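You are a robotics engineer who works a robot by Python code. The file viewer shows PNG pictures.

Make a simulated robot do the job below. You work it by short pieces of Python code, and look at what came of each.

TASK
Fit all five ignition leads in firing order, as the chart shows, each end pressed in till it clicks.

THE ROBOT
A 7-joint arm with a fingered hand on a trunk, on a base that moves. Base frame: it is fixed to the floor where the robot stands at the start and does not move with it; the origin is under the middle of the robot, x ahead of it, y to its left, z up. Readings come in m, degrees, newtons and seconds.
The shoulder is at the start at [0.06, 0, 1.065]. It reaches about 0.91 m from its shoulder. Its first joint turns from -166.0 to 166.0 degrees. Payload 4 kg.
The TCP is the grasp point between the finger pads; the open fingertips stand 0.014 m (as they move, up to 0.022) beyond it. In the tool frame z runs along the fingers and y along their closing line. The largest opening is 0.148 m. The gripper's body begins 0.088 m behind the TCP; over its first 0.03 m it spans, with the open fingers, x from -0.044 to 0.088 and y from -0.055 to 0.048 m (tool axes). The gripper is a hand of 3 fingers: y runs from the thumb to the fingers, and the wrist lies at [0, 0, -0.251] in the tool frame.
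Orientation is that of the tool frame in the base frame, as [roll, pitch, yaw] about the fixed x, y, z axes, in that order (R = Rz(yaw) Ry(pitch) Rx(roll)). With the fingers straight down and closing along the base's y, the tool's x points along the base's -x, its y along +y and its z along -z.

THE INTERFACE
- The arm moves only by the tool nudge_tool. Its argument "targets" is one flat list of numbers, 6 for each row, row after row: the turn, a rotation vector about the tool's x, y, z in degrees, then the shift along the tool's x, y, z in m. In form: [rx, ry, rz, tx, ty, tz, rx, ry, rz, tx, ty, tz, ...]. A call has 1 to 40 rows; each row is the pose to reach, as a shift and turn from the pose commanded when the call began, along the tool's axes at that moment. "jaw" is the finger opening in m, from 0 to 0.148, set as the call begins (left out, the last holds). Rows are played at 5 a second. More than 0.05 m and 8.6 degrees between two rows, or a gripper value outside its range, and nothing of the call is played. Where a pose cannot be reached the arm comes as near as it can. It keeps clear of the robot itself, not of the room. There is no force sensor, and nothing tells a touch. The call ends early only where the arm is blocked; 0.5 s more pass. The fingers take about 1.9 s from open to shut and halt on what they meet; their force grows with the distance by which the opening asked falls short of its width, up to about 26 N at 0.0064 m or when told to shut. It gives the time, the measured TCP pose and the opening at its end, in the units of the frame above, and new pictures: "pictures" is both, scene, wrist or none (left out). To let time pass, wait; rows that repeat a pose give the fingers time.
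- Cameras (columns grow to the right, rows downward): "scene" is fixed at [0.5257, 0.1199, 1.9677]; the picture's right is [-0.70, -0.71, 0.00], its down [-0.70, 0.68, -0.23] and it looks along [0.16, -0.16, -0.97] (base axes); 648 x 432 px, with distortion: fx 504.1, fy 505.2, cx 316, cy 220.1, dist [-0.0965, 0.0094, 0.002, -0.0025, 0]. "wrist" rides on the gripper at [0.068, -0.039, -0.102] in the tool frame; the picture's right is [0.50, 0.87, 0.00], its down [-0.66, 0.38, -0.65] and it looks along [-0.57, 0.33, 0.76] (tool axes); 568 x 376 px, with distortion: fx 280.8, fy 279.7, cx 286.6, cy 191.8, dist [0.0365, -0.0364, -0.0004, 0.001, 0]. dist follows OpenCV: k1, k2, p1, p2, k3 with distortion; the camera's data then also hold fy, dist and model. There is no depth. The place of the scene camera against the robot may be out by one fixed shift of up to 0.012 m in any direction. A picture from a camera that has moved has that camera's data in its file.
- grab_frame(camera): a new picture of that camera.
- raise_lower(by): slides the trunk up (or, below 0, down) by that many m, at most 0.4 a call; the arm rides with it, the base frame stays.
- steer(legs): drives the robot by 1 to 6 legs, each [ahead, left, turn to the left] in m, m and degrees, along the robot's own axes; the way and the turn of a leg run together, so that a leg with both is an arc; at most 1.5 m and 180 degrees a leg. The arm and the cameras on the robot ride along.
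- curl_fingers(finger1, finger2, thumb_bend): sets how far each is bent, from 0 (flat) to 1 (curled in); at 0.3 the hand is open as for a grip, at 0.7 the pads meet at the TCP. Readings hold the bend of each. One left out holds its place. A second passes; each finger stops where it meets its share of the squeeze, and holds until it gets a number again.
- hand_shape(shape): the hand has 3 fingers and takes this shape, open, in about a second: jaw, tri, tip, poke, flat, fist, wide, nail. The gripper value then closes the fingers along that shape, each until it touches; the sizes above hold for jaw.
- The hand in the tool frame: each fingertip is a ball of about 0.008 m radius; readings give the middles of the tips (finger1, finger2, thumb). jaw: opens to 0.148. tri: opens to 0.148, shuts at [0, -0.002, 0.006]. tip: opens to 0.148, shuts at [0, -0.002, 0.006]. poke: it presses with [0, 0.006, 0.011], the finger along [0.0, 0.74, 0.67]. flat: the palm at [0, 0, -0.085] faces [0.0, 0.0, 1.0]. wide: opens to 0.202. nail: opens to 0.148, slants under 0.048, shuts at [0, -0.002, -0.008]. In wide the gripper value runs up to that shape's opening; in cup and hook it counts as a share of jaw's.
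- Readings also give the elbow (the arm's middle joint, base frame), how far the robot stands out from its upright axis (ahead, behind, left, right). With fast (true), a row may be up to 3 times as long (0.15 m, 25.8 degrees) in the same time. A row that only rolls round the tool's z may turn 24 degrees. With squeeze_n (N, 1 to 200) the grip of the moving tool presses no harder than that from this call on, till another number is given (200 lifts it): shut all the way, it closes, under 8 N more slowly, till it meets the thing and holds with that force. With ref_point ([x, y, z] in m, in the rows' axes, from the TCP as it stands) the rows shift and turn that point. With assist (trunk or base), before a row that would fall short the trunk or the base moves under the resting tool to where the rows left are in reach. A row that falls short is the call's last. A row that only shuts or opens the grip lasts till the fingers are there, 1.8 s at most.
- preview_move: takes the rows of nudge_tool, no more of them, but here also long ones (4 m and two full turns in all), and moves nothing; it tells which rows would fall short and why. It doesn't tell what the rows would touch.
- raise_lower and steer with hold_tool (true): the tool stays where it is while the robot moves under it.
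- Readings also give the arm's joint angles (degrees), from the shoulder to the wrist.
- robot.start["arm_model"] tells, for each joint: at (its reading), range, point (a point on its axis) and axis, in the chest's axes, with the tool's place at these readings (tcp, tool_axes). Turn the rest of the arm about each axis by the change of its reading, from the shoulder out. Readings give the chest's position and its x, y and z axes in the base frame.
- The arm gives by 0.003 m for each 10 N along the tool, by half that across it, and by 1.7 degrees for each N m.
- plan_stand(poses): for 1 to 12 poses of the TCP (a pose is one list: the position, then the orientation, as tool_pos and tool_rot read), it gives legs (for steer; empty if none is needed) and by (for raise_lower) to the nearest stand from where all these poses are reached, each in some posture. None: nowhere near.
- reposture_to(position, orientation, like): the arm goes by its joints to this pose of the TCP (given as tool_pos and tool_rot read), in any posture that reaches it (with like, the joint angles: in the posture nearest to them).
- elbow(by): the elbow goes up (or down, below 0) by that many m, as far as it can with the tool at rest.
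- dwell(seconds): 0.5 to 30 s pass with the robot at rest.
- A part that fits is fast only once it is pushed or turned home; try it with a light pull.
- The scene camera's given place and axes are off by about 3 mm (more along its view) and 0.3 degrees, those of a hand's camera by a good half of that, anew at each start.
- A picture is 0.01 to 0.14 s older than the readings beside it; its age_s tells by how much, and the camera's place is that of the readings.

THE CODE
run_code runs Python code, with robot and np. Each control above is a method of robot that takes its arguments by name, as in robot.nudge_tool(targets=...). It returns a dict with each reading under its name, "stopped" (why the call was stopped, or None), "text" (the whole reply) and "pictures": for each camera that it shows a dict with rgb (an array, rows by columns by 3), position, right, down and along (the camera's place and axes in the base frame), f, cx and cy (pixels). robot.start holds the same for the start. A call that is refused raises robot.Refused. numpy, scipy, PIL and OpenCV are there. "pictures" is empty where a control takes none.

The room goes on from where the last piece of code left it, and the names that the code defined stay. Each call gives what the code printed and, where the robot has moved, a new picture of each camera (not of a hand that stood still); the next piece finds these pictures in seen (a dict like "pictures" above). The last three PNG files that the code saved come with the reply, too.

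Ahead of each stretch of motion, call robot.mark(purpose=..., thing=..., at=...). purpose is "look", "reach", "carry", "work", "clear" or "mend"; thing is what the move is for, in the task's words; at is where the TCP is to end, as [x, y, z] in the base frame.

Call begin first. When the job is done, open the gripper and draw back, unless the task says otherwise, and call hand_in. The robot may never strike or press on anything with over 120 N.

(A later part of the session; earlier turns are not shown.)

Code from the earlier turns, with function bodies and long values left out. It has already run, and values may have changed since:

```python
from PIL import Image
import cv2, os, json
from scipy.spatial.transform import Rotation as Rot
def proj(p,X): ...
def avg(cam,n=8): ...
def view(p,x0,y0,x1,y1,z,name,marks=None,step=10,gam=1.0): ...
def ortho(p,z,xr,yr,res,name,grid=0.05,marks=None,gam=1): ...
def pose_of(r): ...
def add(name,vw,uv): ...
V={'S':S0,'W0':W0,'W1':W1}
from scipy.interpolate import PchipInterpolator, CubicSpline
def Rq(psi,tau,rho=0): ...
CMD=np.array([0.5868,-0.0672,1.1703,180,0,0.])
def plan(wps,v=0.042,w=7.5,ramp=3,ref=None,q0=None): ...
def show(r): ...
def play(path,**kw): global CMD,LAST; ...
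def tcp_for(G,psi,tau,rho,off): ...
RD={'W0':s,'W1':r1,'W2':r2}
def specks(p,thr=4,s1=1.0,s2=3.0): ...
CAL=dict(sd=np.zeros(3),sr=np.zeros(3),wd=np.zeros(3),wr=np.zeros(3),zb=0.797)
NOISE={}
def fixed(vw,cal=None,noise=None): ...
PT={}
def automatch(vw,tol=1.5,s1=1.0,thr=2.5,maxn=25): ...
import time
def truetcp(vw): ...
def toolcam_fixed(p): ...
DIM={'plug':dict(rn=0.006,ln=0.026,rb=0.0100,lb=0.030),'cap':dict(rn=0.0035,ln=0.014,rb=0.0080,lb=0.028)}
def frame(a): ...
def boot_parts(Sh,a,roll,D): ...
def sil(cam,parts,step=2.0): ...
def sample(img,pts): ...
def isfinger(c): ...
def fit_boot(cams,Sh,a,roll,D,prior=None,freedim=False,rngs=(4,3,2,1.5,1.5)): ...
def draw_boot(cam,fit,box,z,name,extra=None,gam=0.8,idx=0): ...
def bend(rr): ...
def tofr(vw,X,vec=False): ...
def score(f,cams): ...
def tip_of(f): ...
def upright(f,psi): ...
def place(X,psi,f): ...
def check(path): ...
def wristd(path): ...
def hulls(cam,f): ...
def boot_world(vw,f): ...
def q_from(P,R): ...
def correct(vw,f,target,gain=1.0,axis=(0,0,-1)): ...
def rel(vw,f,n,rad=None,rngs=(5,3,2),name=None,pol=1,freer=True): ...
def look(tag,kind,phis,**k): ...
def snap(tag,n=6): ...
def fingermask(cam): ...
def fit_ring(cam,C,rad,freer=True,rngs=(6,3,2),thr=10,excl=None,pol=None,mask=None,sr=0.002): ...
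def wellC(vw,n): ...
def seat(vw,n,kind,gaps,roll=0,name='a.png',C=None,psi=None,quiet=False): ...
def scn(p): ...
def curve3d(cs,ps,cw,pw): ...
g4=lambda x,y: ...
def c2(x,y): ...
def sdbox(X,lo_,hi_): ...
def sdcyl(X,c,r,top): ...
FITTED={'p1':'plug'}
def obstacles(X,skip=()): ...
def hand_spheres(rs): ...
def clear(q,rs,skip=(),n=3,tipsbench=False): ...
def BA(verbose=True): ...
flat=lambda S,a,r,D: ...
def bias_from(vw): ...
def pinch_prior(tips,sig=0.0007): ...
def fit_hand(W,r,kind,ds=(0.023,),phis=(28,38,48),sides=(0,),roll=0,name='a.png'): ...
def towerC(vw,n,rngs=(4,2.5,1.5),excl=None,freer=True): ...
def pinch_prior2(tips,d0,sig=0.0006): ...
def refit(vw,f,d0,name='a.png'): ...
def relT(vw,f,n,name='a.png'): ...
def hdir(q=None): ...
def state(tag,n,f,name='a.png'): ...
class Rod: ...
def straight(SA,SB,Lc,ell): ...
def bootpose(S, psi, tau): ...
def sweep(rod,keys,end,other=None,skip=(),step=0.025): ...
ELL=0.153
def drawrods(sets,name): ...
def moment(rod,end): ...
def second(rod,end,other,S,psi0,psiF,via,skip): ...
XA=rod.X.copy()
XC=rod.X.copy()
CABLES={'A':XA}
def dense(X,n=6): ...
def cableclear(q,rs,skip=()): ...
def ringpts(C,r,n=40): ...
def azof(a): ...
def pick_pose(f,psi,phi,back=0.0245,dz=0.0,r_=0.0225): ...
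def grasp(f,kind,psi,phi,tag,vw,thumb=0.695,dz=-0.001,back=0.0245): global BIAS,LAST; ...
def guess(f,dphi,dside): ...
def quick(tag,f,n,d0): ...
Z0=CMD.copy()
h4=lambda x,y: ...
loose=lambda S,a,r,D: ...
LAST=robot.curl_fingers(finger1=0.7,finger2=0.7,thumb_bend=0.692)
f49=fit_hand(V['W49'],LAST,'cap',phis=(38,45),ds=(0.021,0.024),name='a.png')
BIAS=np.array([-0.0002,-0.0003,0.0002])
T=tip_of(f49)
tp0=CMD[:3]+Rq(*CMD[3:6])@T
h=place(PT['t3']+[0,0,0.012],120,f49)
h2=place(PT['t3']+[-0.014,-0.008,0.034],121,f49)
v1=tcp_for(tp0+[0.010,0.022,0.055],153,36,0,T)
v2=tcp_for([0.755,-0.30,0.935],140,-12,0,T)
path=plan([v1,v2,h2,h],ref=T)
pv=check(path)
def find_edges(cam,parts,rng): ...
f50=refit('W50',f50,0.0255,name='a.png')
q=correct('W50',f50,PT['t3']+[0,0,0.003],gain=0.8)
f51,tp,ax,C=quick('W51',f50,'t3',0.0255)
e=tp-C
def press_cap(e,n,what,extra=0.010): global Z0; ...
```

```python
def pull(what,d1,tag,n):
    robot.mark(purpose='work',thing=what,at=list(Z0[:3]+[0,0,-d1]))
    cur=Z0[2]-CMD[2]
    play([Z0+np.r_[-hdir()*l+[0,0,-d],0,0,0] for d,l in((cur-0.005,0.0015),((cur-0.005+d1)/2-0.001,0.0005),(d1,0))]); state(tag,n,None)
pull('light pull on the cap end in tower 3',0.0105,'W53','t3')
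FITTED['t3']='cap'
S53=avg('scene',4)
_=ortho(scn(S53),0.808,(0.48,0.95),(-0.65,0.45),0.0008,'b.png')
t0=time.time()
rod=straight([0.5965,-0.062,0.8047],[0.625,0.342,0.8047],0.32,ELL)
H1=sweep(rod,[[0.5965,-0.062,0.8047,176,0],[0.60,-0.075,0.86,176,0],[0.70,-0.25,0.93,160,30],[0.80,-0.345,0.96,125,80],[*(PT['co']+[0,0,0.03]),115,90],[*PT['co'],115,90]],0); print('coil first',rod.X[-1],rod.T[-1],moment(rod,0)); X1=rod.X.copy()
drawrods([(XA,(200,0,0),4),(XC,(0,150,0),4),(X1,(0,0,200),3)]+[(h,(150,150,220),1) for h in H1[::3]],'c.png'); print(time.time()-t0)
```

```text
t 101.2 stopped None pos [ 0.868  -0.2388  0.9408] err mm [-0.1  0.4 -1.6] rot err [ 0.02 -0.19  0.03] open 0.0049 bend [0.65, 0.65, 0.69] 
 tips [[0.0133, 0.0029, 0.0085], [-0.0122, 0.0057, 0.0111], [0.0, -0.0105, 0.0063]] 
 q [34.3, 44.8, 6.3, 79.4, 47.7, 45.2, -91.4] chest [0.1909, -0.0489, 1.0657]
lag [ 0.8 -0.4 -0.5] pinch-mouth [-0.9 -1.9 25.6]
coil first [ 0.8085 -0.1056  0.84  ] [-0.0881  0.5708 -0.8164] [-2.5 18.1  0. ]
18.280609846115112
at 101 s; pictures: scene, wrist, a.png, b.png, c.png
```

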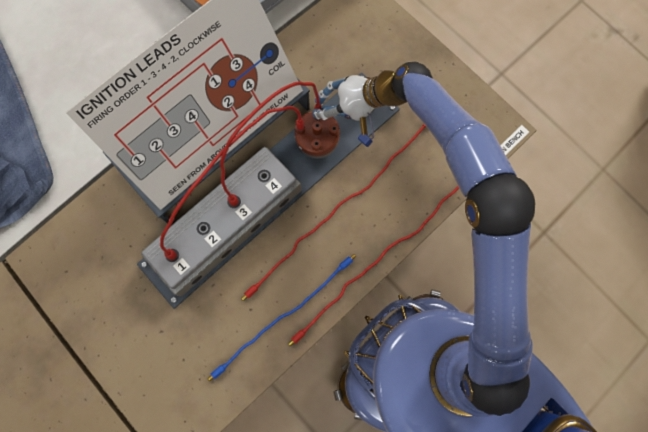

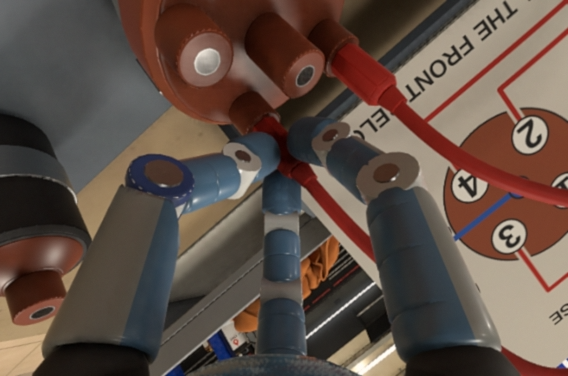

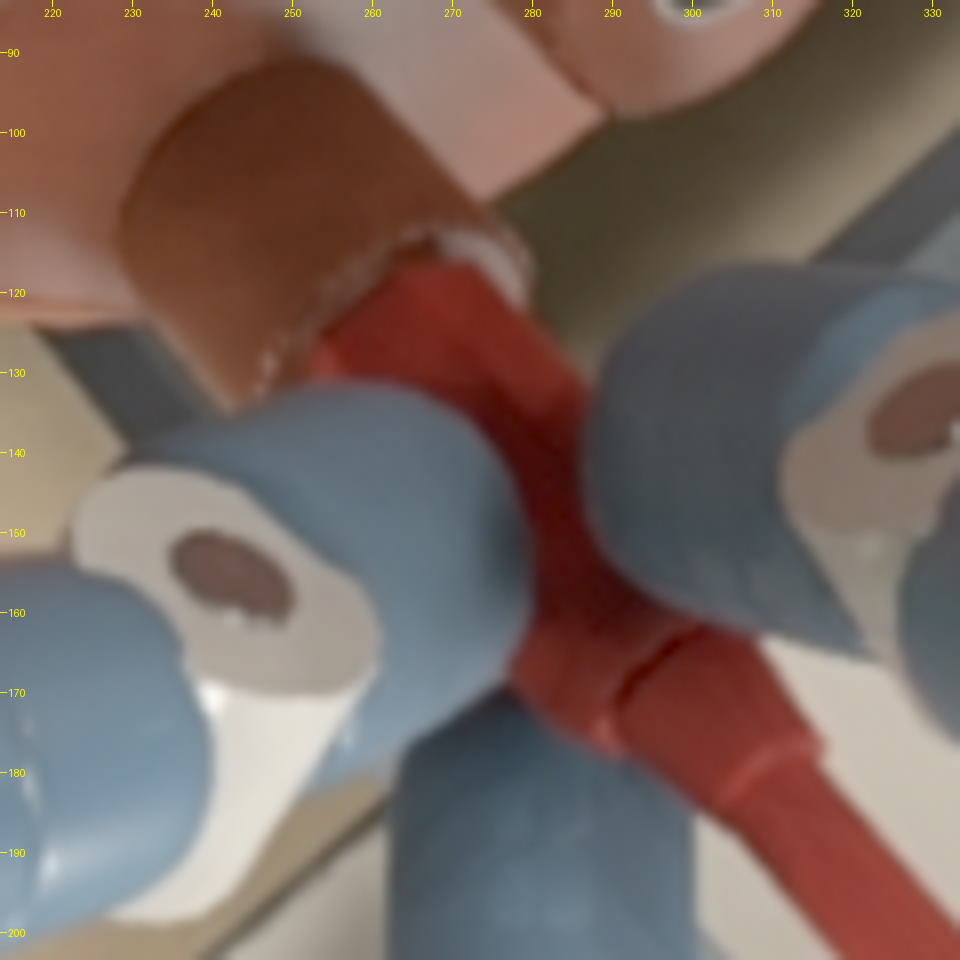

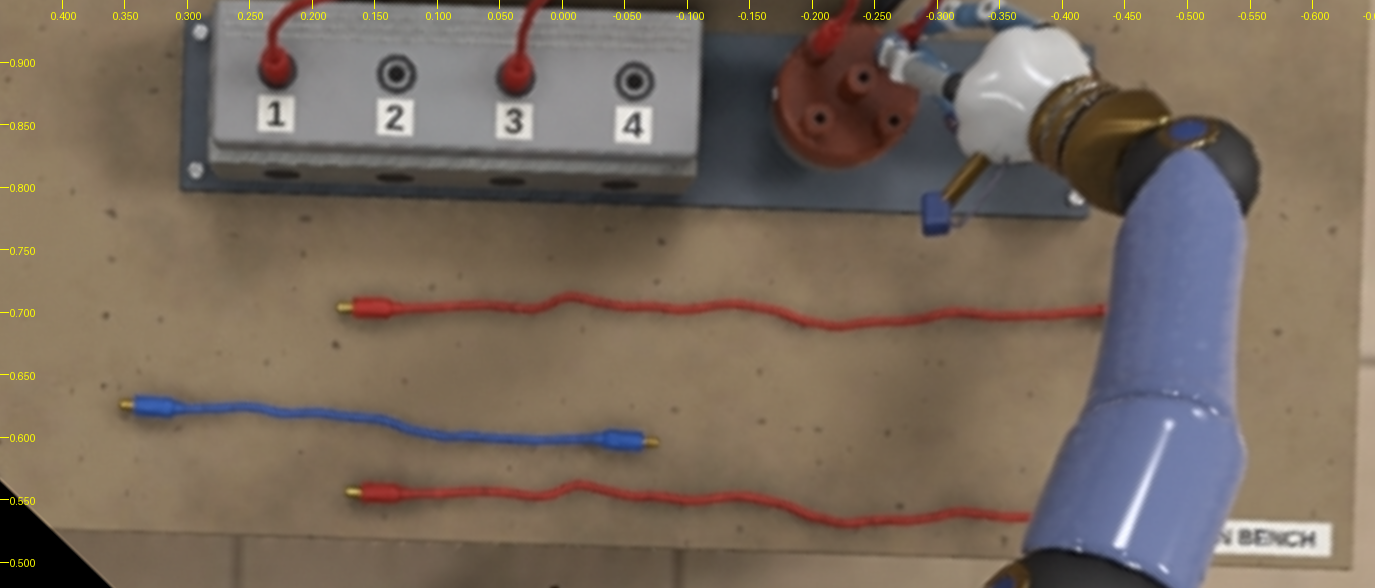

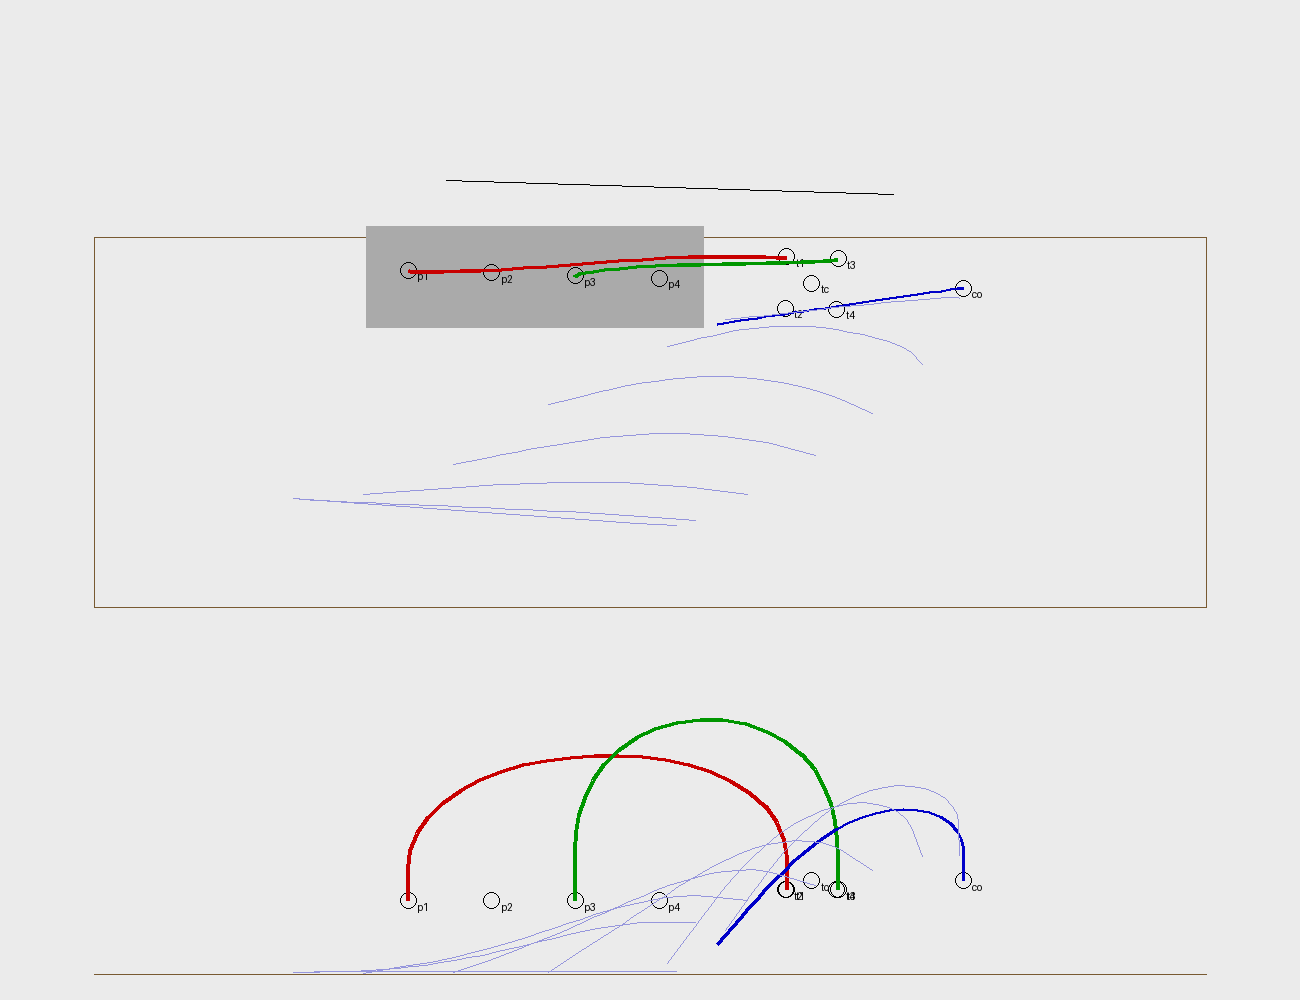

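```python
def sweepM(rod,keys,end=0,other=None,skip=(),step=0.03):
    K=np.array(keys,float); u=np.r_[0,np.cumsum([max(np.linalg.norm(b[:3]-a[:3])/step,abs(b[3:]-a[3:]).max()/10) for a,b in zip(K[:-1],K[1:])])]
    f=PchipInterpolator(u,K); H=[];M=[]
    for k in f(np.linspace(0,u[-1],int(u[-1])+2)):
        p=bootpose(k[:3],k[3],k[4]); rod.solve(*((p,other) if end==0 else (other,p)),skip=skip); H.append(rod.X.copy())
        T=rod.T; a,b=(T[0],T[1]) if end==0 else (-T[-1],-T[-2]); kap=(b-a*(a@b))/rod.vor[0]; hy=np.cross(p[1],p[2])
        M.append((kap@hy,kap@p[2],np.degrees(rod.th)))
    print(' thumbward',np.round(np.array(M)[:,0]).astype(int),'\n side',np.round(np.array(M)[:,1]).astype(int), '\n twist',np.round(np.array(M)[:,2]).astype(int) if other is not None else ''); return H
t0=time.time()
rod=straight([0.646,0.107,0.8047],[0.622,-0.53,0.8047],0.56,ELL); print('p3 as done')
H=sweepM(rod,[[0.646,0.107,0.8047,0,0],[0.648,0.10,0.86,0,4],[0.735,0.057,0.945,36,47],[0.84,0.044,0.96,70,94],[*(PT['p3']+[0,0,0.04]),72,95]])
sets=[]
for nm,keys in {'a':[[0.5965,-0.062,0.8047,176,0],[0.598,-0.08,0.835,176,0],[0.63,-0.30,0.85,160,8],[0.70,-0.39,0.90,128,35],[0.80,-0.38,0.96,125,80],[*(PT['co']+[0,0,0.028]),125,90]],
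 'b':[[0.5965,-0.062,0.8047,176,0],[0.598,-0.08,0.835,176,0],[0.61,-0.30,0.85,165,8],[0.66,-0.40,0.88,120,25],[0.76,-0.40,0.95,115,70],[0.825,-0.372,0.965,120,88],[*(PT['co']+[0,0,0.028]),122,90]]}.items():
    rod=straight([0.5965,-0.062,0.8047],[0.625,0.342,0.8047],0.32,ELL); print(nm)
    H=sweepM(rod,keys); print(rod.X[-1],rod.T[-1]); sets+=[(rod.X.copy(),(0,0,200),3)]+[(h,(150,150,220) if nm=='a' else (220,150,220),1) for h in H[::3]]
drawrods([(XA,(200,0,0),4),(XC,(0,150,0),4)]+sets,'c.png'); print(time.time()-t0)
```

```text
p3 as done
 thumbward [ 0  5  7  9 12 14 16 16 15 10  3 -2 -4] 
 side [  0   0   0  -1  -3  -6  -8 -10 -13 -18 -20 -20 -19] 
 twist 
a
 thumbward [ 0  5  4  5  5  5  6  6  7  7  9 10 11 12 14 15 15 13 11  8] 
 side [ 0  0  0  1  1  1  2  3  3  4  5  6  7  8  9 11 12 14 16 17] 
 twist 
[ 0.8077 -0.1161  0.8551] [-0.0711  0.5129 -0.8555]
b
 thumbward [ 0  5  4  5  5  5  6  6  7  7  8  9  9 10 11 12 14 14 12 10  9  7] 
 side [ 0  0  0  0  1  1  1  2  2  3  4  6  7  8  8 10 12 14 16 15 17 17] 
 twist 
[ 0.806  -0.1154  0.8597] [-0.0898  0.5151 -0.8524]
39.80136585235596
at 101 s; pictures: c.png
```

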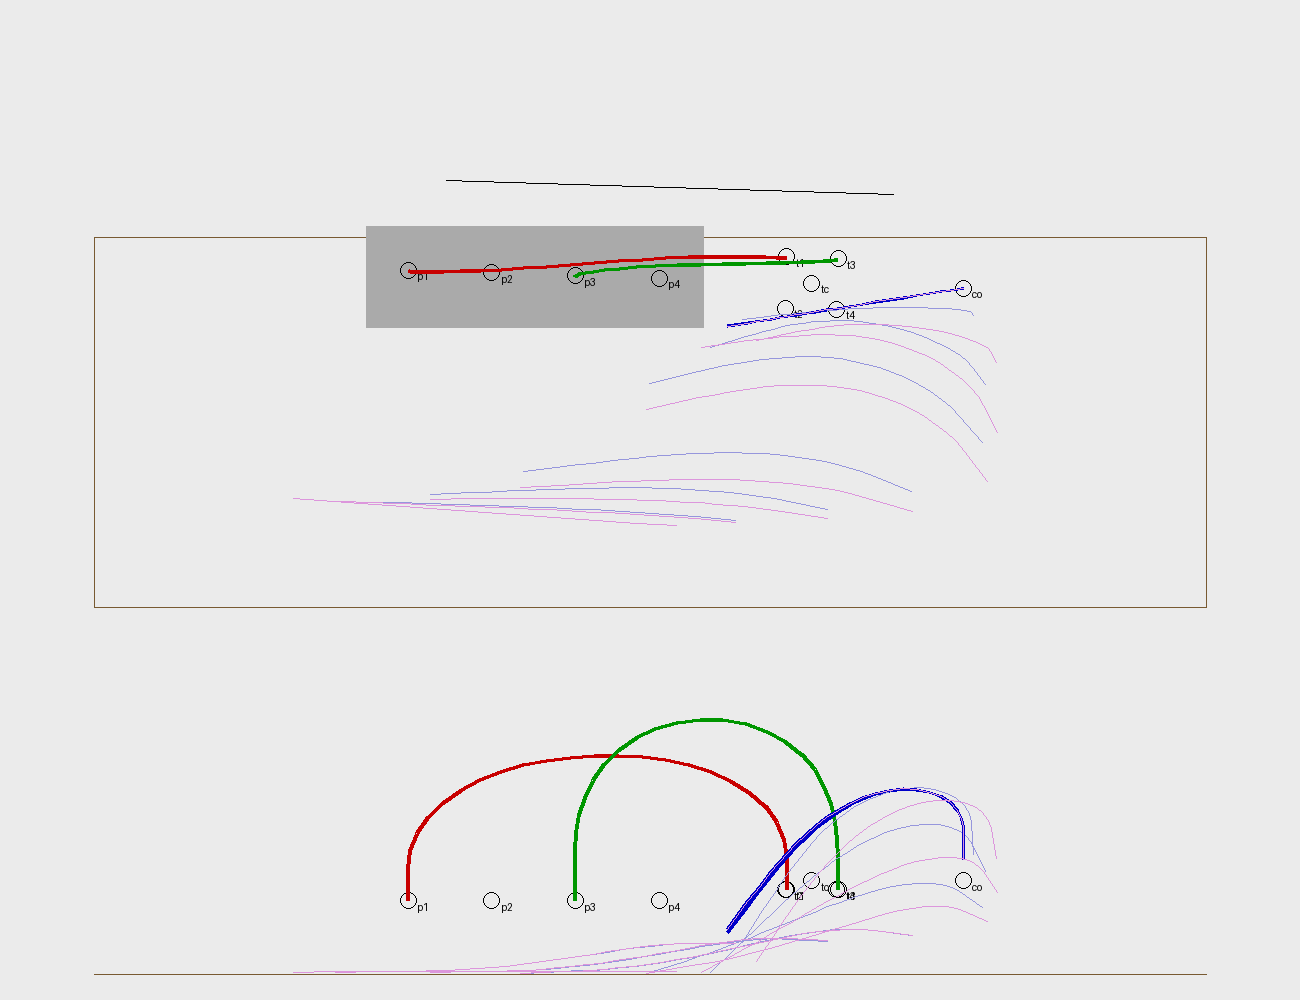

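```python
import inspect, time
CABLES['C']=XC
q1=CMD.copy(); q1[2]-=0.002
q2=CMD.copy(); q2[:3]+=-0.035*hdir()+[0,0,0.028]
qm=CMD.copy(); qm[:3]+=-0.018*hdir()+[0,0,0.008]
rs=(0.0225,0.0225,0.0225)
for q in (q1,qm,q2): print(clear(q,rs),cableclear(q,rs))
robot.mark(purpose='clear',thing='lead 3, cap end',at=list(q2[:3]))
r=play([q1],jaw=0.029)
r=play(plan([qm,q2],v=0.02,ramp=2))
state('W54','t3',None,'a.png')
S54=avg('scene',6); V['S54']=S54
ortho(scn(S54),CAL['zb']+0.005,(0.48,1.0),(-0.66,0.56),0.001,'b.png')
Image.fromarray(V['W54']['rgb']).resize((1136,752),Image.BICUBIC).save('c.png')
```

```text
[(1.3, 'boot t3', 'f10'), (8.6, 't3', 'th0'), (11.7, 't4', 'th0')] [(7.3, 'C', 'f10'), (24.4, 'A', 'f10')]
[(11.0, 'boot t3', 'f10'), (16.8, 't4', 'th0'), (23.2, 'tc', 'f10')] [(12.2, 'C', 'f10'), (40.5, 'A', 'f10')]
[(30.2, 'boot t3', 'f10'), (35.4, 't4', 'th0'), (45.9, 'tc', 'f10')] [(25.9, 'C', 'f10'), (57.2, 'A', 'f10')]
t 101.9 stopped None pos [ 0.8671 -0.2395  0.9407] err mm [-1.  -0.3  0.3] rot err [-0.03 -0.11  0.03] open 0.0005 bend [0.64, 0.64, 0.68] 
 tips [[0.0164, 0.0038, 0.01], [-0.0138, 0.008, 0.0113], [0.0001, -0.0116, 0.006]] 
 q [34.4, 44.9, 6.4, 79.4, 47.8, 45.1, -91.7] chest [0.1905, -0.0488, 1.0659]
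t 103.6 stopped None pos [ 0.8373 -0.2575  0.9705] err mm [-0.5 -0.9  0.1] rot err [-0.12 -0.16  0.03] open 0.027 bend [0.62, 0.62, 0.63] 
 tips [[0.0201, 0.0101, 0.0067], [-0.0187, 0.011, 0.0059], [-0.0003, -0.0213, 0.0066]] 
 q [37.7, 39.7, 6.2, 83.2, 47.2, 48.3, -92.7] chest [0.1906, -0.0489, 1.0659]
lag [0.8 0.4 0.5] pinch-mouth [-29.2 -17.5  61.4]
at 104 s; pictures: scene, wrist, a.png, b.png, c.png
```

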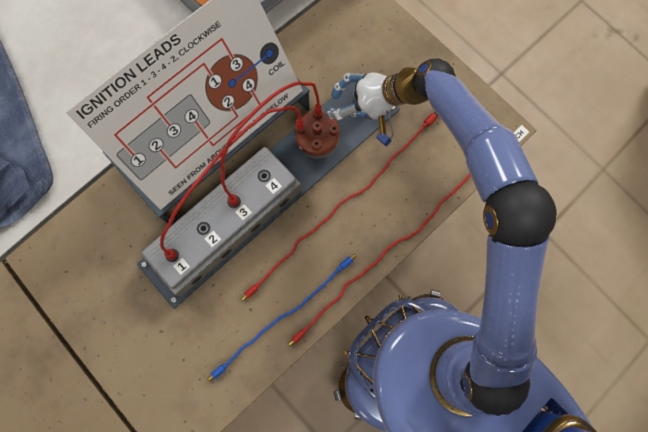

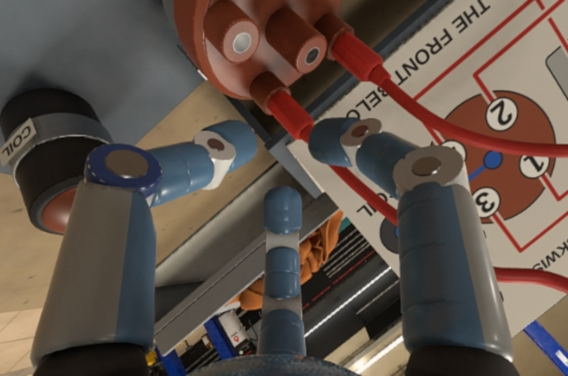

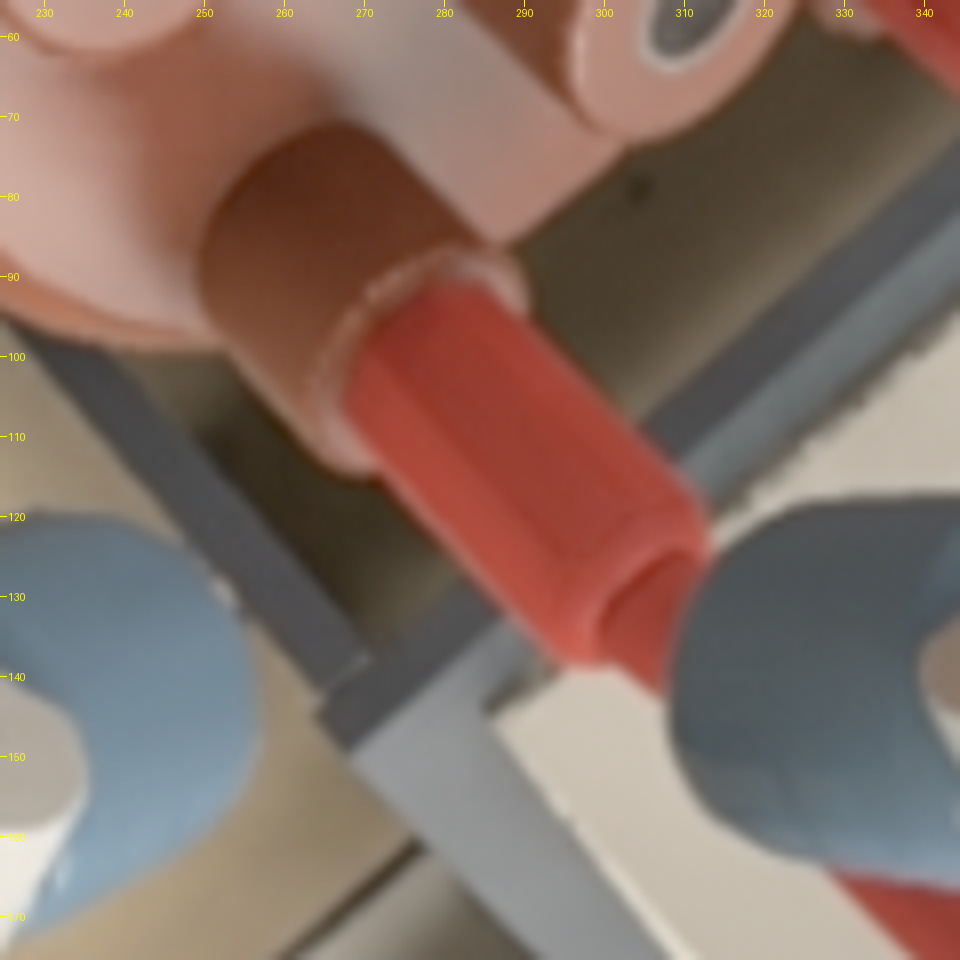

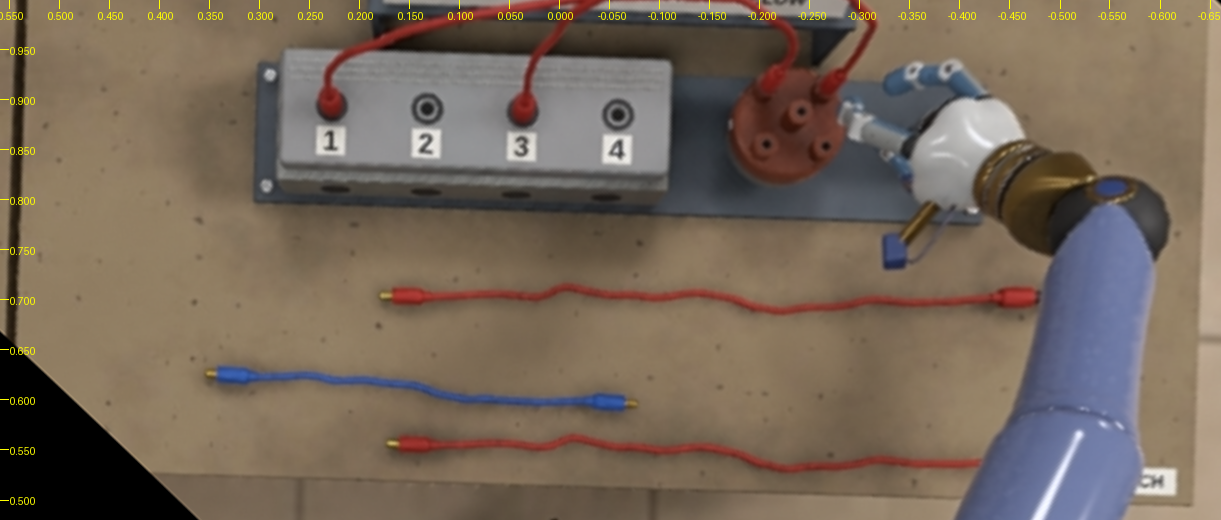

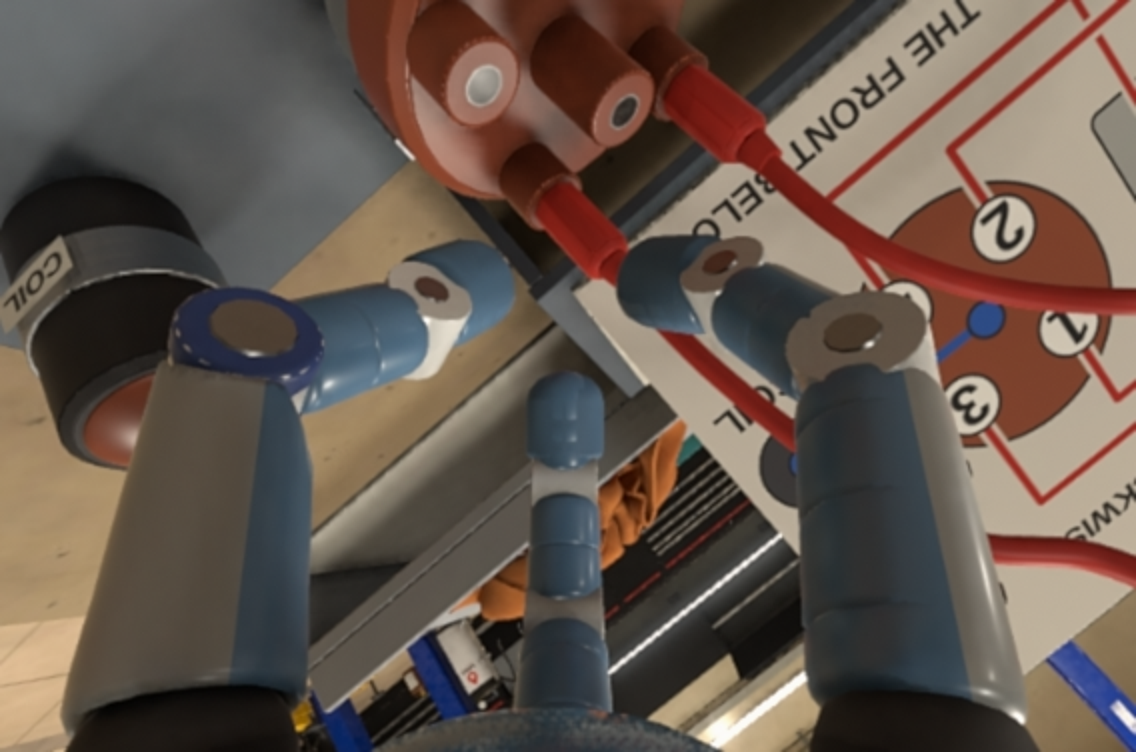

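```python
S54=avg('scene',12); V['S54']=S54; cs=scn(S54); zb=CAL['zb']
ortho(cs,zb+0.0055,(0.52,0.74),(-0.16,0.10),0.00025,'a.png',grid=0.02)
def trace(cs,x0,ys,col='r',z=None,w=0.014):
    out=[];x=x0; z=zb+0.0035 if z is None else z; img=cs['rgb'].astype(np.float32)
    for y in ys:
        xs=np.linspace(x-w,x+w,57); uv=proj(cs,np.c_[xs,np.full(57,y),np.full(57,z)]).astype(np.float32)
        c=cv2.remap(img,uv[None,:,0],uv[None,:,1],cv2.INTER_LINEAR)[0]
        s=(c[:,0]-1.3*c[:,1]) if col=='r' else (c[:,2]-c[:,0]); s=np.maximum(s-(s.max()+s.min())/2,0); x=(xs*s).sum()/s.sum(); out.append([x,y,z])
    return np.array(out)
LD=trace(cs,0.556,np.arange(0.12,-0.40,-0.01)); LB=trace(cs,0.704,np.arange(0.12,-0.43,-0.01)); LU=trace(cs,0.598,np.arange(-0.02,0.30,0.01),'b')
print(LD[8:22].round(4)); print(LU[:6].round(4))
fU=fit_boot([cs],np.array([0.5965,-0.064,zb+0.0077]),np.array([-0.07,-1,0]),0,DIM['cap'],prior=flat,rngs=(2,1.5))
print(fU[:3],azof(fU[1]),fU[5])
u=proj(cs,fU[0]).astype(int); draw_boot(cs,fU,(u[0]-25,u[1]-18,u[0]+20,u[1]+22),20,'b.png')
```

```text
[[ 0.5558  0.04    0.8047]
 [ 0.5543  0.03    0.8047]
 [ 0.5535  0.02    0.8047]
 [ 0.5548  0.01    0.8047]
 [ 0.5585  0.      0.8047]
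 [ 0.562  -0.01    0.8047]
 [ 0.5617 -0.02    0.8047]
 [ 0.5592 -0.03    0.8047]
 [ 0.5568 -0.04    0.8047]
 [ 0.5547 -0.05    0.8047]
 [ 0.5534 -0.06    0.8047]
 [ 0.5536 -0.07    0.8047]
 [ 0.5529 -0.08    0.8047]
 [ 0.5515 -0.09    0.8047]]
[[ 0.5995 -0.02    0.8047]
 [ 0.5992 -0.01    0.8047]
 [ 0.5989  0.      0.8047]
 [ 0.5985  0.01    0.8047]
 [ 0.5983  0.02    0.8047]
 [ 0.5988  0.03    0.8047]]
(array([ 0.597 , -0.0628,  0.8089]), array([-0.0666, -0.9978, -0.0027]), np.float64(-1.90933729082337)) -93.82087390726967 [0.5422 0.6087 0.4993 1.1635 0.9823 6.0438 0.001  0.001  0.001  0.001 ]
at 104 s; pictures: a.png, b.png
```

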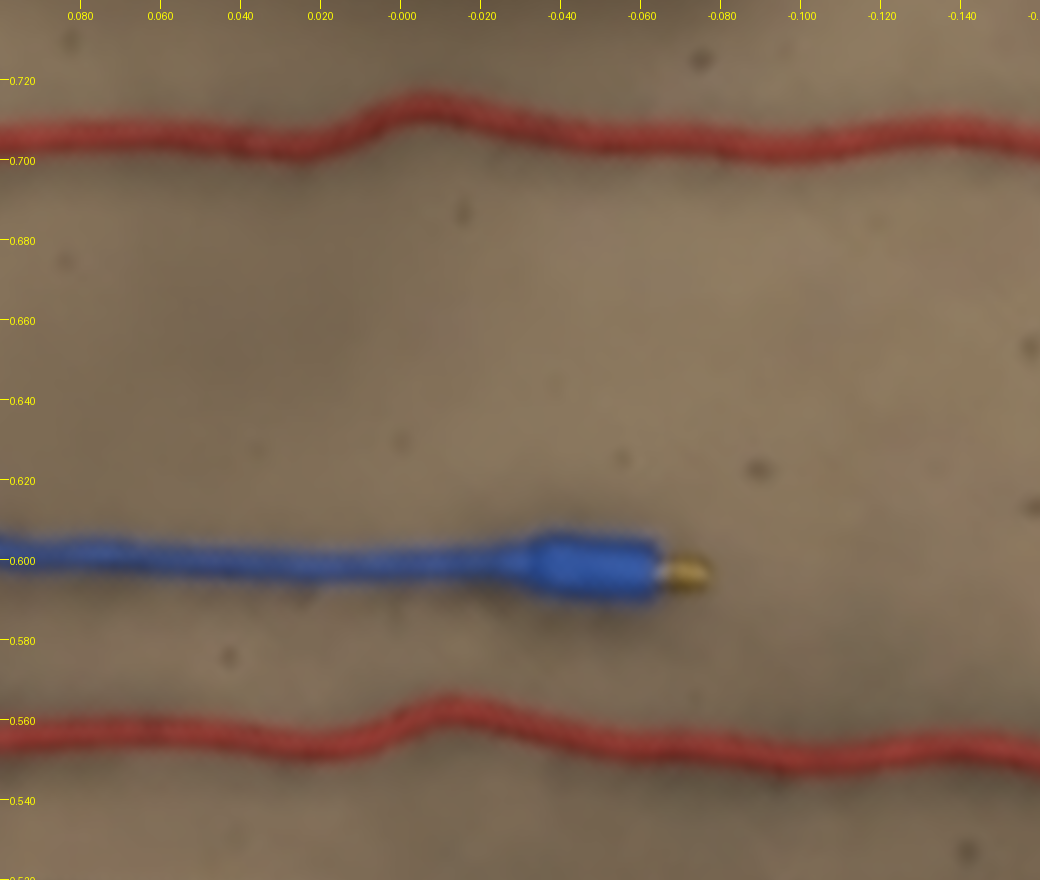

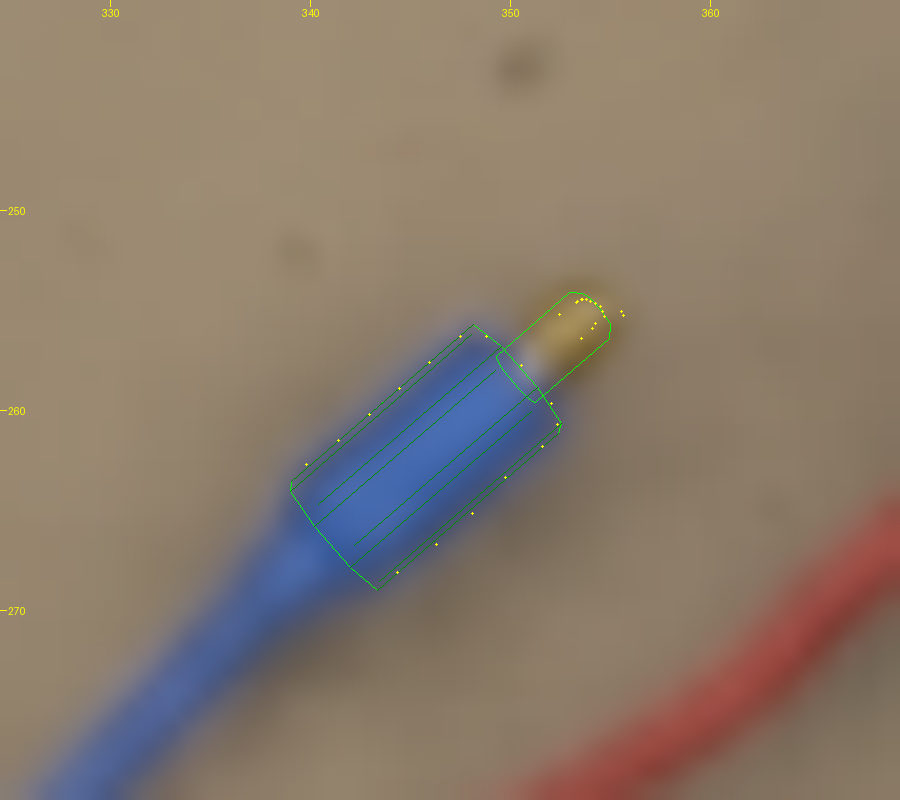

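```python
for nm in ['f4','f5','f6','f7','f8','f9','f24','f25','f26','f27','f29','f30','f31','f38','f39','f40','f41','f49','f50','f51']:
    f=globals()[nm]; a=f[1]; tag='W'+nm[1:]
    R=pose_of(RD[tag])[1] if tag in RD else np.eye(3); q=q_from(np.array(RD[tag]['tool_pos']),R) if tag in RD else None
    print(nm,'phi %.1f side %.1f roll %.1f'%(np.degrees(np.arctan2(-a[1],a[2])),np.degrees(np.arcsin(a[0])),f[2]),'rb',f[3]['rb'],None if q is None else np.round(q,2),RD[tag]['fingertips'] if tag in RD else '')
fL=fit_boot([cs],np.array([0.625,0.342,zb+0.0077]),np.array([0,1.,0]),0,DIM['cap'],prior=flat,rngs=(3,2,1.5))
print(fL[:3],azof(fL[1]),fL[5])
print(np.round(np.degrees(np.arctan2(np.diff(LU[::2,1]),np.diff(LU[::2,0])))))
ortho(cs,zb+0.0055,(0.52,0.74),(-0.10,0.40),0.0004,'a.png',grid=0.02,marks=list(LU)+[fL[0],fU[0]])
```

```text
f4 phi 34.1 side 0.1 roll -0.2 rb 0.0102800000409765 None 
f5 phi 37.9 side 0.1 roll 0.2 rb 0.01028000049484704 None 
f6 phi 36.7 side -0.2 roll 0.5 rb 0.010279999176620305 None 
f7 phi 50.3 side 9.8 roll 1.9 rb 0.010280003081060156 [  0.85   0.22   0.97  64.8  -36.8   -0.3 ] [[0.0155, 0.0079, 0.0111], [-0.0164, 0.0066, 0.0107], [0.0003, -0.0101, 0.0072]]
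f8 phi 52.0 side 11.4 roll 1.0 rb 0.010279991725318833 [  0.85   0.23   0.96  63.6  -51.6   10.9 ] [[0.0155, 0.0079, 0.0111], [-0.0164, 0.0066, 0.0107], [0.0003, -0.0101, 0.0072]]
f9 phi 40.0 side -2.2 roll 8.1 rb 0.010280007824579383 [  0.85   0.23   0.94  63.6  -51.6   10.9 ] [[0.0152, 0.0104, 0.0107], [-0.0152, 0.0065, 0.0107], [-0.0009, -0.0047, 0.0052]]
f24 phi 36.0 side 4.1 roll 1.0 rb 0.008150008130939275 [  0.73  -0.23   0.82 168.3   51.8    0.  ] [[0.0166, 0.0085, 0.0062], [-0.0149, 0.0085, 0.0055], [-0.0002, -0.0136, 0.006]]
f25 phi 37.5 side 3.8 roll 4.3 rb 0.00815001088464134 [  0.73  -0.23   0.82 168.2   51.9    0.  ] [[0.0143, 0.0072, 0.0061], [-0.0135, 0.0071, 0.0064], [0.0004, -0.0061, 0.0049]]
f26 phi 34.6 side 3.0 roll 1.4 rb 0.00815000802678048 [  0.72  -0.22   0.87 168.3   51.7    0.  ] [[0.013, 0.0064, 0.0046], [-0.0118, 0.0073, 0.0047], [0.0004, -0.0038, 0.004]]
f27 phi 37.6 side 2.6 roll -6.1 rb 0.008149998562472581 [  0.72  -0.22   0.87 168.3   51.9    0.  ] [[0.013, 0.0064, 0.0046], [-0.0105, 0.0063, 0.0046], [-0.0006, -0.0007, 0.0035]]
f29 phi 37.1 side 2.2 roll 6.0 rb 0.008150013583819263 [  0.73  -0.23   0.82 168.3   51.8    0.  ] [[0.0145, 0.0057, 0.0098], [-0.0131, 0.0048, 0.0096], [0.0, -0.0097, 0.0063]]
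f30 phi 37.8 side -3.6 roll 2.1 rb 0.008150019332893218 [  0.87  -0.18   0.96  82.1  -36.9    2.2 ] [[0.0144, 0.0052, 0.0097], [-0.0139, 0.0066, 0.0096], [0.0, -0.0097, 0.0063]]
f31 phi 38.9 side -3.4 roll 3.2 rb 0.00815004036327698 [  0.87  -0.18   0.95  82.   -38.    -3.5 ] [[0.0144, 0.0052, 0.0097], [-0.0139, 0.0066, 0.0096], [0.0, -0.0097, 0.0063]]
f38 phi 34.6 side -0.3 roll 1.0 rb 0.010280004892240485 [ 0.65  0.08  0.82 -2.4  55.1  -0.1 ] [[0.0143, 0.0067, 0.0101], [-0.0151, 0.0069, 0.0119], [-0.0006, -0.01, 0.0056]]
f39 phi 57.8 side 8.1 roll 1.9 rb 0.010280022915246798 [  0.85   0.05   0.96  72.2  -40.6    6.7 ] [[0.0146, 0.0086, 0.0114], [-0.0158, 0.0078, 0.0115], [-0.0001, -0.0017, 0.0009]]
f40 phi 54.8 side 8.9 roll 4.9 rb 0.010280011219839147 [  0.84   0.05   0.95  69.7  -58.     8.1 ] [[0.0152, 0.0082, 0.0109], [-0.0158, 0.0078, 0.0115], [-0.0001, -0.0017, 0.0009]]
f41 phi 58.4 side 10.5 roll 3.5 rb 0.01028000435258315 [  0.84   0.05   0.95  69.7  -58.     8.1 ] [[0.0152, 0.0082, 0.0109], [-0.0158, 0.0078, 0.0115], [-0.0001, -0.0017, 0.0009]]
f49 phi 43.6 side -0.3 roll -2.3 rb 0.008300004362940787 [  0.67  -0.38   0.82 154.    45.     0.1 ] [[0.0143, 0.0053, 0.0089], [-0.0128, 0.0055, 0.0103], [0.0003, -0.0102, 0.0056]]
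f50 phi 41.3 side -1.8 roll -11.5 rb 0.008299981675268629 [  0.87  -0.24   0.97 119.9  -43.9   -0.2 ] [[0.0144, 0.0027, 0.008], [-0.012, 0.0069, 0.0098], [0.0002, -0.0081, 0.0055]]
f51 phi 40.7 side -1.8 roll -9.5 rb 0.008299978766546624 [  0.87  -0.24   0.95 120.1  -41.7   -1.5 ] [[0.0144, 0.0027, 0.008], [-0.012, 0.0069, 0.0098], [0.0002, -0.0081, 0.0055]]
(array([0.626 , 0.3407, 0.8089]), array([ 0.0667,  0.9977, -0.008 ]), np.float64(1.224961383776706)) 86.17455400959352 [0.5086 0.6423 0.4993 1.0811 0.9836 5.5976 0.001  0.001  0.001  0.001 ]
[92. 92. 87. 87. 86. 88. 79. 70. 81. 85. 84. 91. 80. 85. 93.]
at 104 s; pictures: a.png
```

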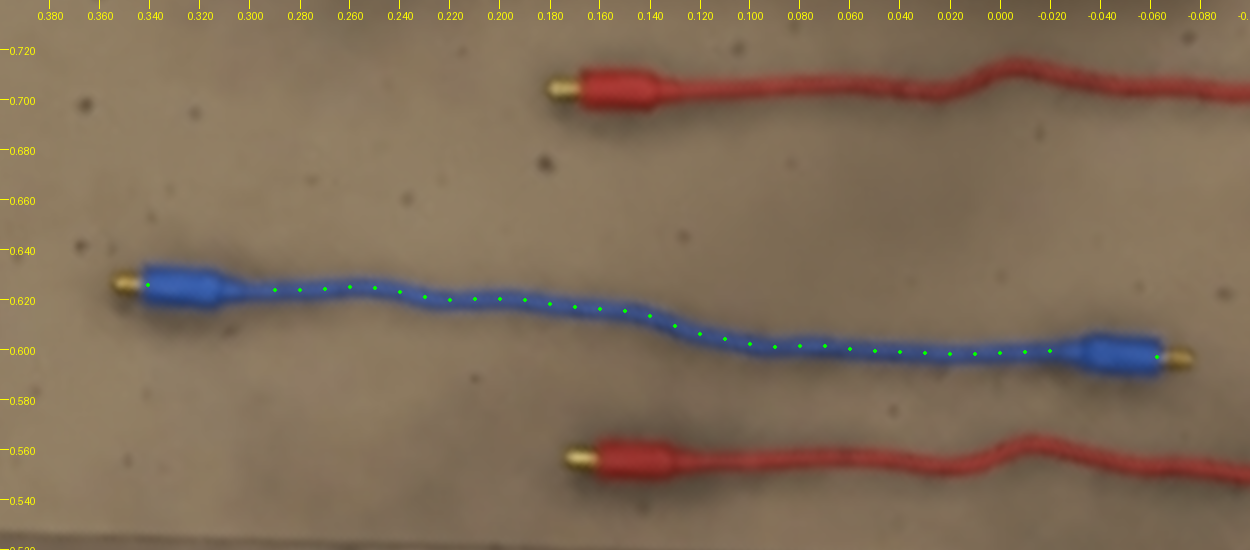

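```python
def Rt(az,th):
    a=np.radians(az); return Rot.from_rotvec(np.array([-np.sin(a),np.cos(a),0])*np.radians(th)).as_matrix()
def tiltpose(S,az,th,psi):
    R=Rt(az,th); return np.array(S,float),R@[0,0,-1.],R@[np.cos(np.radians(psi)),np.sin(np.radians(psi)),0]
def tiltq(k,f):
    ta,ro=upright(f,k[5]); R=Rt(k[3],k[4])@Rq(k[5],ta,ro); return q_from(np.array(k[:3])-BIAS-R@f[0],R)
def keypath(keys,step=0.03,ang=9):
    K=np.array(keys,float); u=np.r_[0,np.cumsum([max(np.linalg.norm(b[:3]-a[:3])/step,abs(b[3:]-a[3:]).max()/ang) for a,b in zip(K[:-1],K[1:])])]
    return PchipInterpolator(u,K)(np.linspace(0,u[-1],int(u[-1])+2))
def sweepT(rod,keys,end=0,other=None,skip=(),step=0.03):
    H=[];M=[]
    for k in keypath(keys,step):
        p=tiltpose(k[:3],*k[3:]); rod.solve(*((p,other) if end==0 else (other,p)),skip=skip); H.append(rod.X.copy())
        T=rod.T; a,b=(T[0],T[1]) if end==0 else (-T[-1],-T[-2]); kap=(b-a*(a@b))/rod.vor[0]; hy=np.cross(p[1],p[2])
        M.append((kap@hy,kap@p[2],np.degrees(rod.th)))
    print(' thumbward',np.round(np.array(M)[:,0]).astype(int),'\n side',np.round(np.array(M)[:,1]).astype(int), '\n twist',np.round(np.array(M)[:,2]).astype(int) if other is not None else ''); return H
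KU=[[*fL[0],-94,90,-4],[0.627,0.335,0.85,-94,82,3],[0.64,0.28,0.915,-96,58,34],[0.68,0.15,0.965,-100,36,60],[0.76,-0.08,0.985,-106,24,74],[0.832,-0.192,0.968,-108,14,80],[0.852,-0.204,0.949,-108,8,80],[0.852,-0.204,0.924,-108,1,80]]
rod=straight(fL[0],fU[0],0.32,ELL); t0=time.time()
HU=sweepT(rod,KU); print(time.time()-t0)
print('tail',rod.X[-1],rod.T[-1],'apex',rod.X[:,2].max(), 'tail z',np.round([h[-1,2] for h in HU],3))
drawrods([(h,(150,150,230),1) for h in HU]+[(HU[-1],(0,0,255),3),(XA,(255,0,0),2),(XC,(255,0,0),2),(LB,(200,0,0),2),(LD,(200,0,0),2)],'a.png')
hov=pick_pose(fL,azof(fL[1])-90,37,dz=0.037,r_=0.025)
path=plan([[0.775,-0.215,0.995,110,-30,0],[0.69,0.07,0.965,55,12,0],hov],v=0.045,w=8)
check(path); print(wristd(path)); print(sorted([clear(q,(0.025,)*3,n=1)[0] for q in path])[:4],sorted([cableclear(q,(0.025,)*3)[0] for q in path])[:3])
```

```text
 thumbward [ 2  6  8  9  9  9  8  7  6  5  3  2  1  0 -1 -2 -2 -2 -3 -4 -5 -6 -5 -3 -5 -4] 
 side [  0  -1  -2  -3  -6  -8  -9 -11 -13 -14 -16 -17 -17 -18 -19 -19 -20 -20 -19 -19 -19 -19 -19 -18 -18 -17] 
 twist 
16.854058504104614
tail [ 0.7421 -0.4347  0.8363] [-0.2369 -0.4886 -0.8397] apex 1.0168630845601112 tail z [0.804 0.803 0.802 0.802 0.802 0.802 0.802 0.802 0.802 0.803 0.803 0.804 0.804 0.805 0.814 0.81  0.814 0.821 0.825 0.829 0.832 0.836 0.843 0.838
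 0.84  0.836]
22 every row is in reach
[0.529 0.505 0.479 0.466 0.46  0.46  0.466 0.475 0.486 0.497 0.506 0.512 0.513 0.51  0.503 0.491 0.476 0.458 0.439 0.419 0.407 0.402]
[(35.8, 'boot t3', 'f20'), (51.0, 'bench', 'f12'), (53.2, 'boot t3', 'f20'), (57.4, 'bench', 'f12')] [(30.9, 'C', 'f20'), (44.5, 'C', 'f20'), (67.7, 'C', 'f20')]
at 104 s; pictures: scene, wrist, a.png
```

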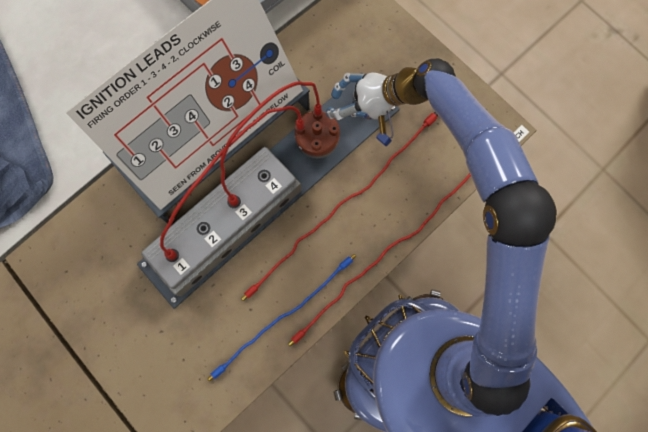

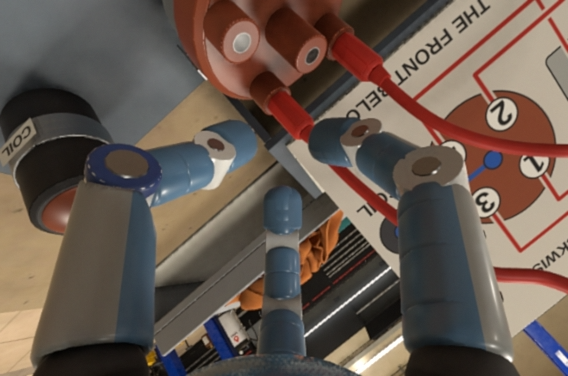

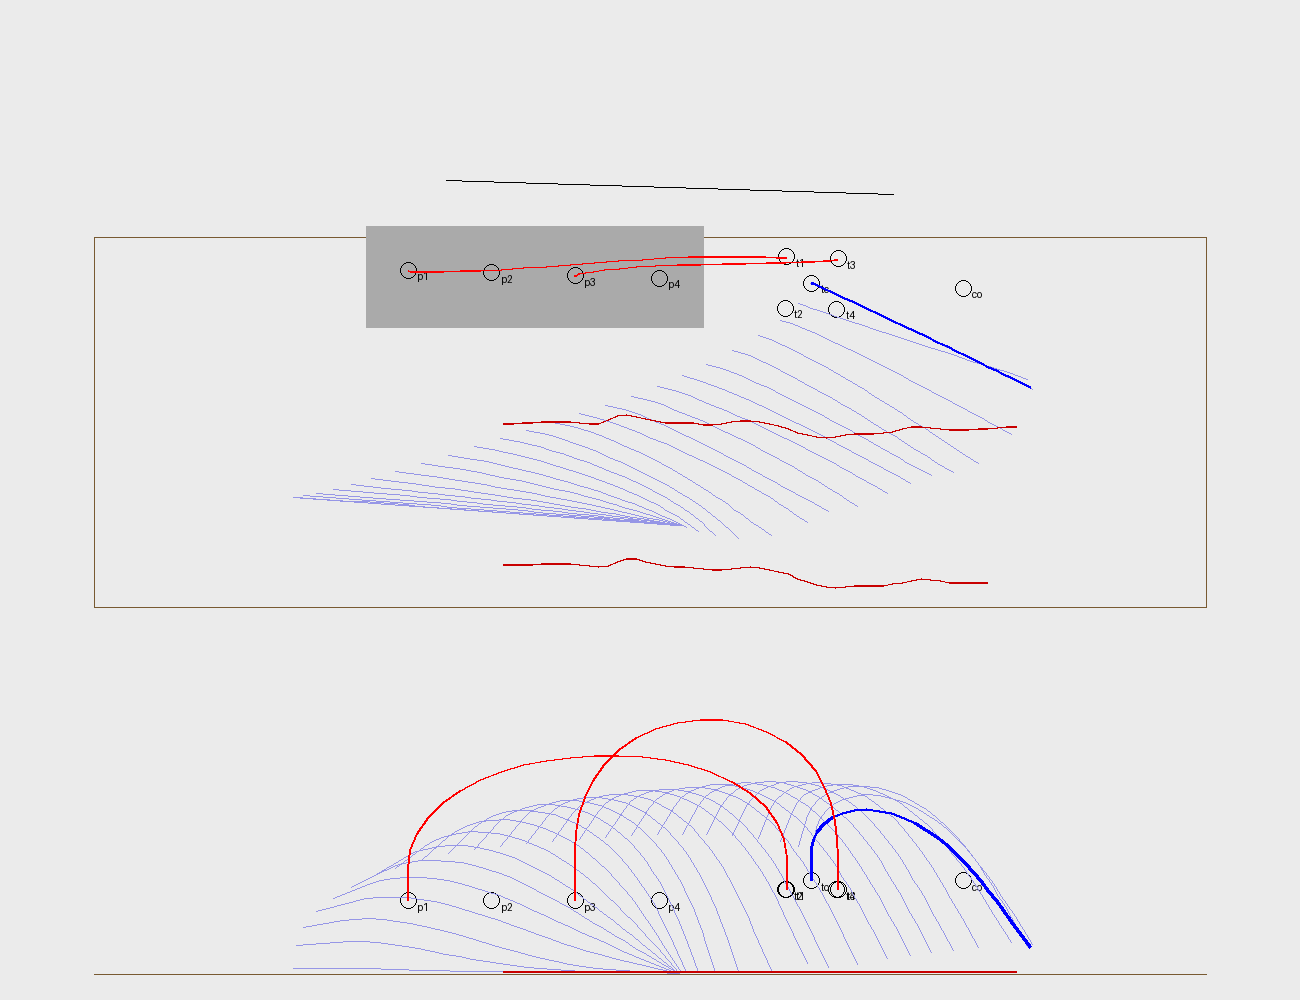

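```python
g=pick_pose(fL,azof(fL[1])-90,37,dz=-0.001,r_=0.0203)
robot.mark(purpose='reach',thing='coil lead, cap end',at=list(g[:3]))
r=play(path,jaw=0.034)
snap('W55',6); n=automatch('W55',tol=4); print('matched',n); BA(False); n=automatch('W55',tol=1.5); print(n); BA(False); print(NOISE['W55']*1000)
cw=fixed('W55'); cs=scn(S54)
fL2=fit_boot([cw],fL[0],fL[1],0,DIM['cap'],prior=flat,rngs=(6,4,2,1.5))
print(fL2[:3],azof(fL2[1]),fL2[5],score(fL2,[cw]))
u=proj(cw,fL2[0]).astype(int); draw_boot(cw,fL2,(u[0]-60,max(u[1]-50,0),u[0]+70,u[1]+60),7,'a.png')
```

```text
t 108.4 stopped None pos [0.6249 0.319  0.8604] err mm [ 0.2 -0.3 -0. ] rot err [0.01 0.1  0.23] open 0.0323 bend [0.61, 0.61, 0.61] 
 tips [[0.0217, 0.0127, 0.0061], [-0.0211, 0.0127, 0.0057], [-0.0001, -0.0253, 0.0058]] 
 q [-17.6, 40.6, 8.7, 118.2, 99.0, 40.7, 25.6] chest [0.1907, -0.0488, 1.0654]
matched 8
8
[-0.0445 -0.0628  0.2574  0.0277 -0.0608  0.0742]
(array([0.6259, 0.3427, 0.8088]), array([0.0714, 0.9974, 0.0053]), np.float64(-6.1439710945052)) 85.90357388019802 [0.2556 0.4378 0.4961 0.5693 0.9833 5.6696 0.001  0.001  0.001  0.001 ] 26.009551237845333
at 108 s; pictures: scene, wrist, a.png
```

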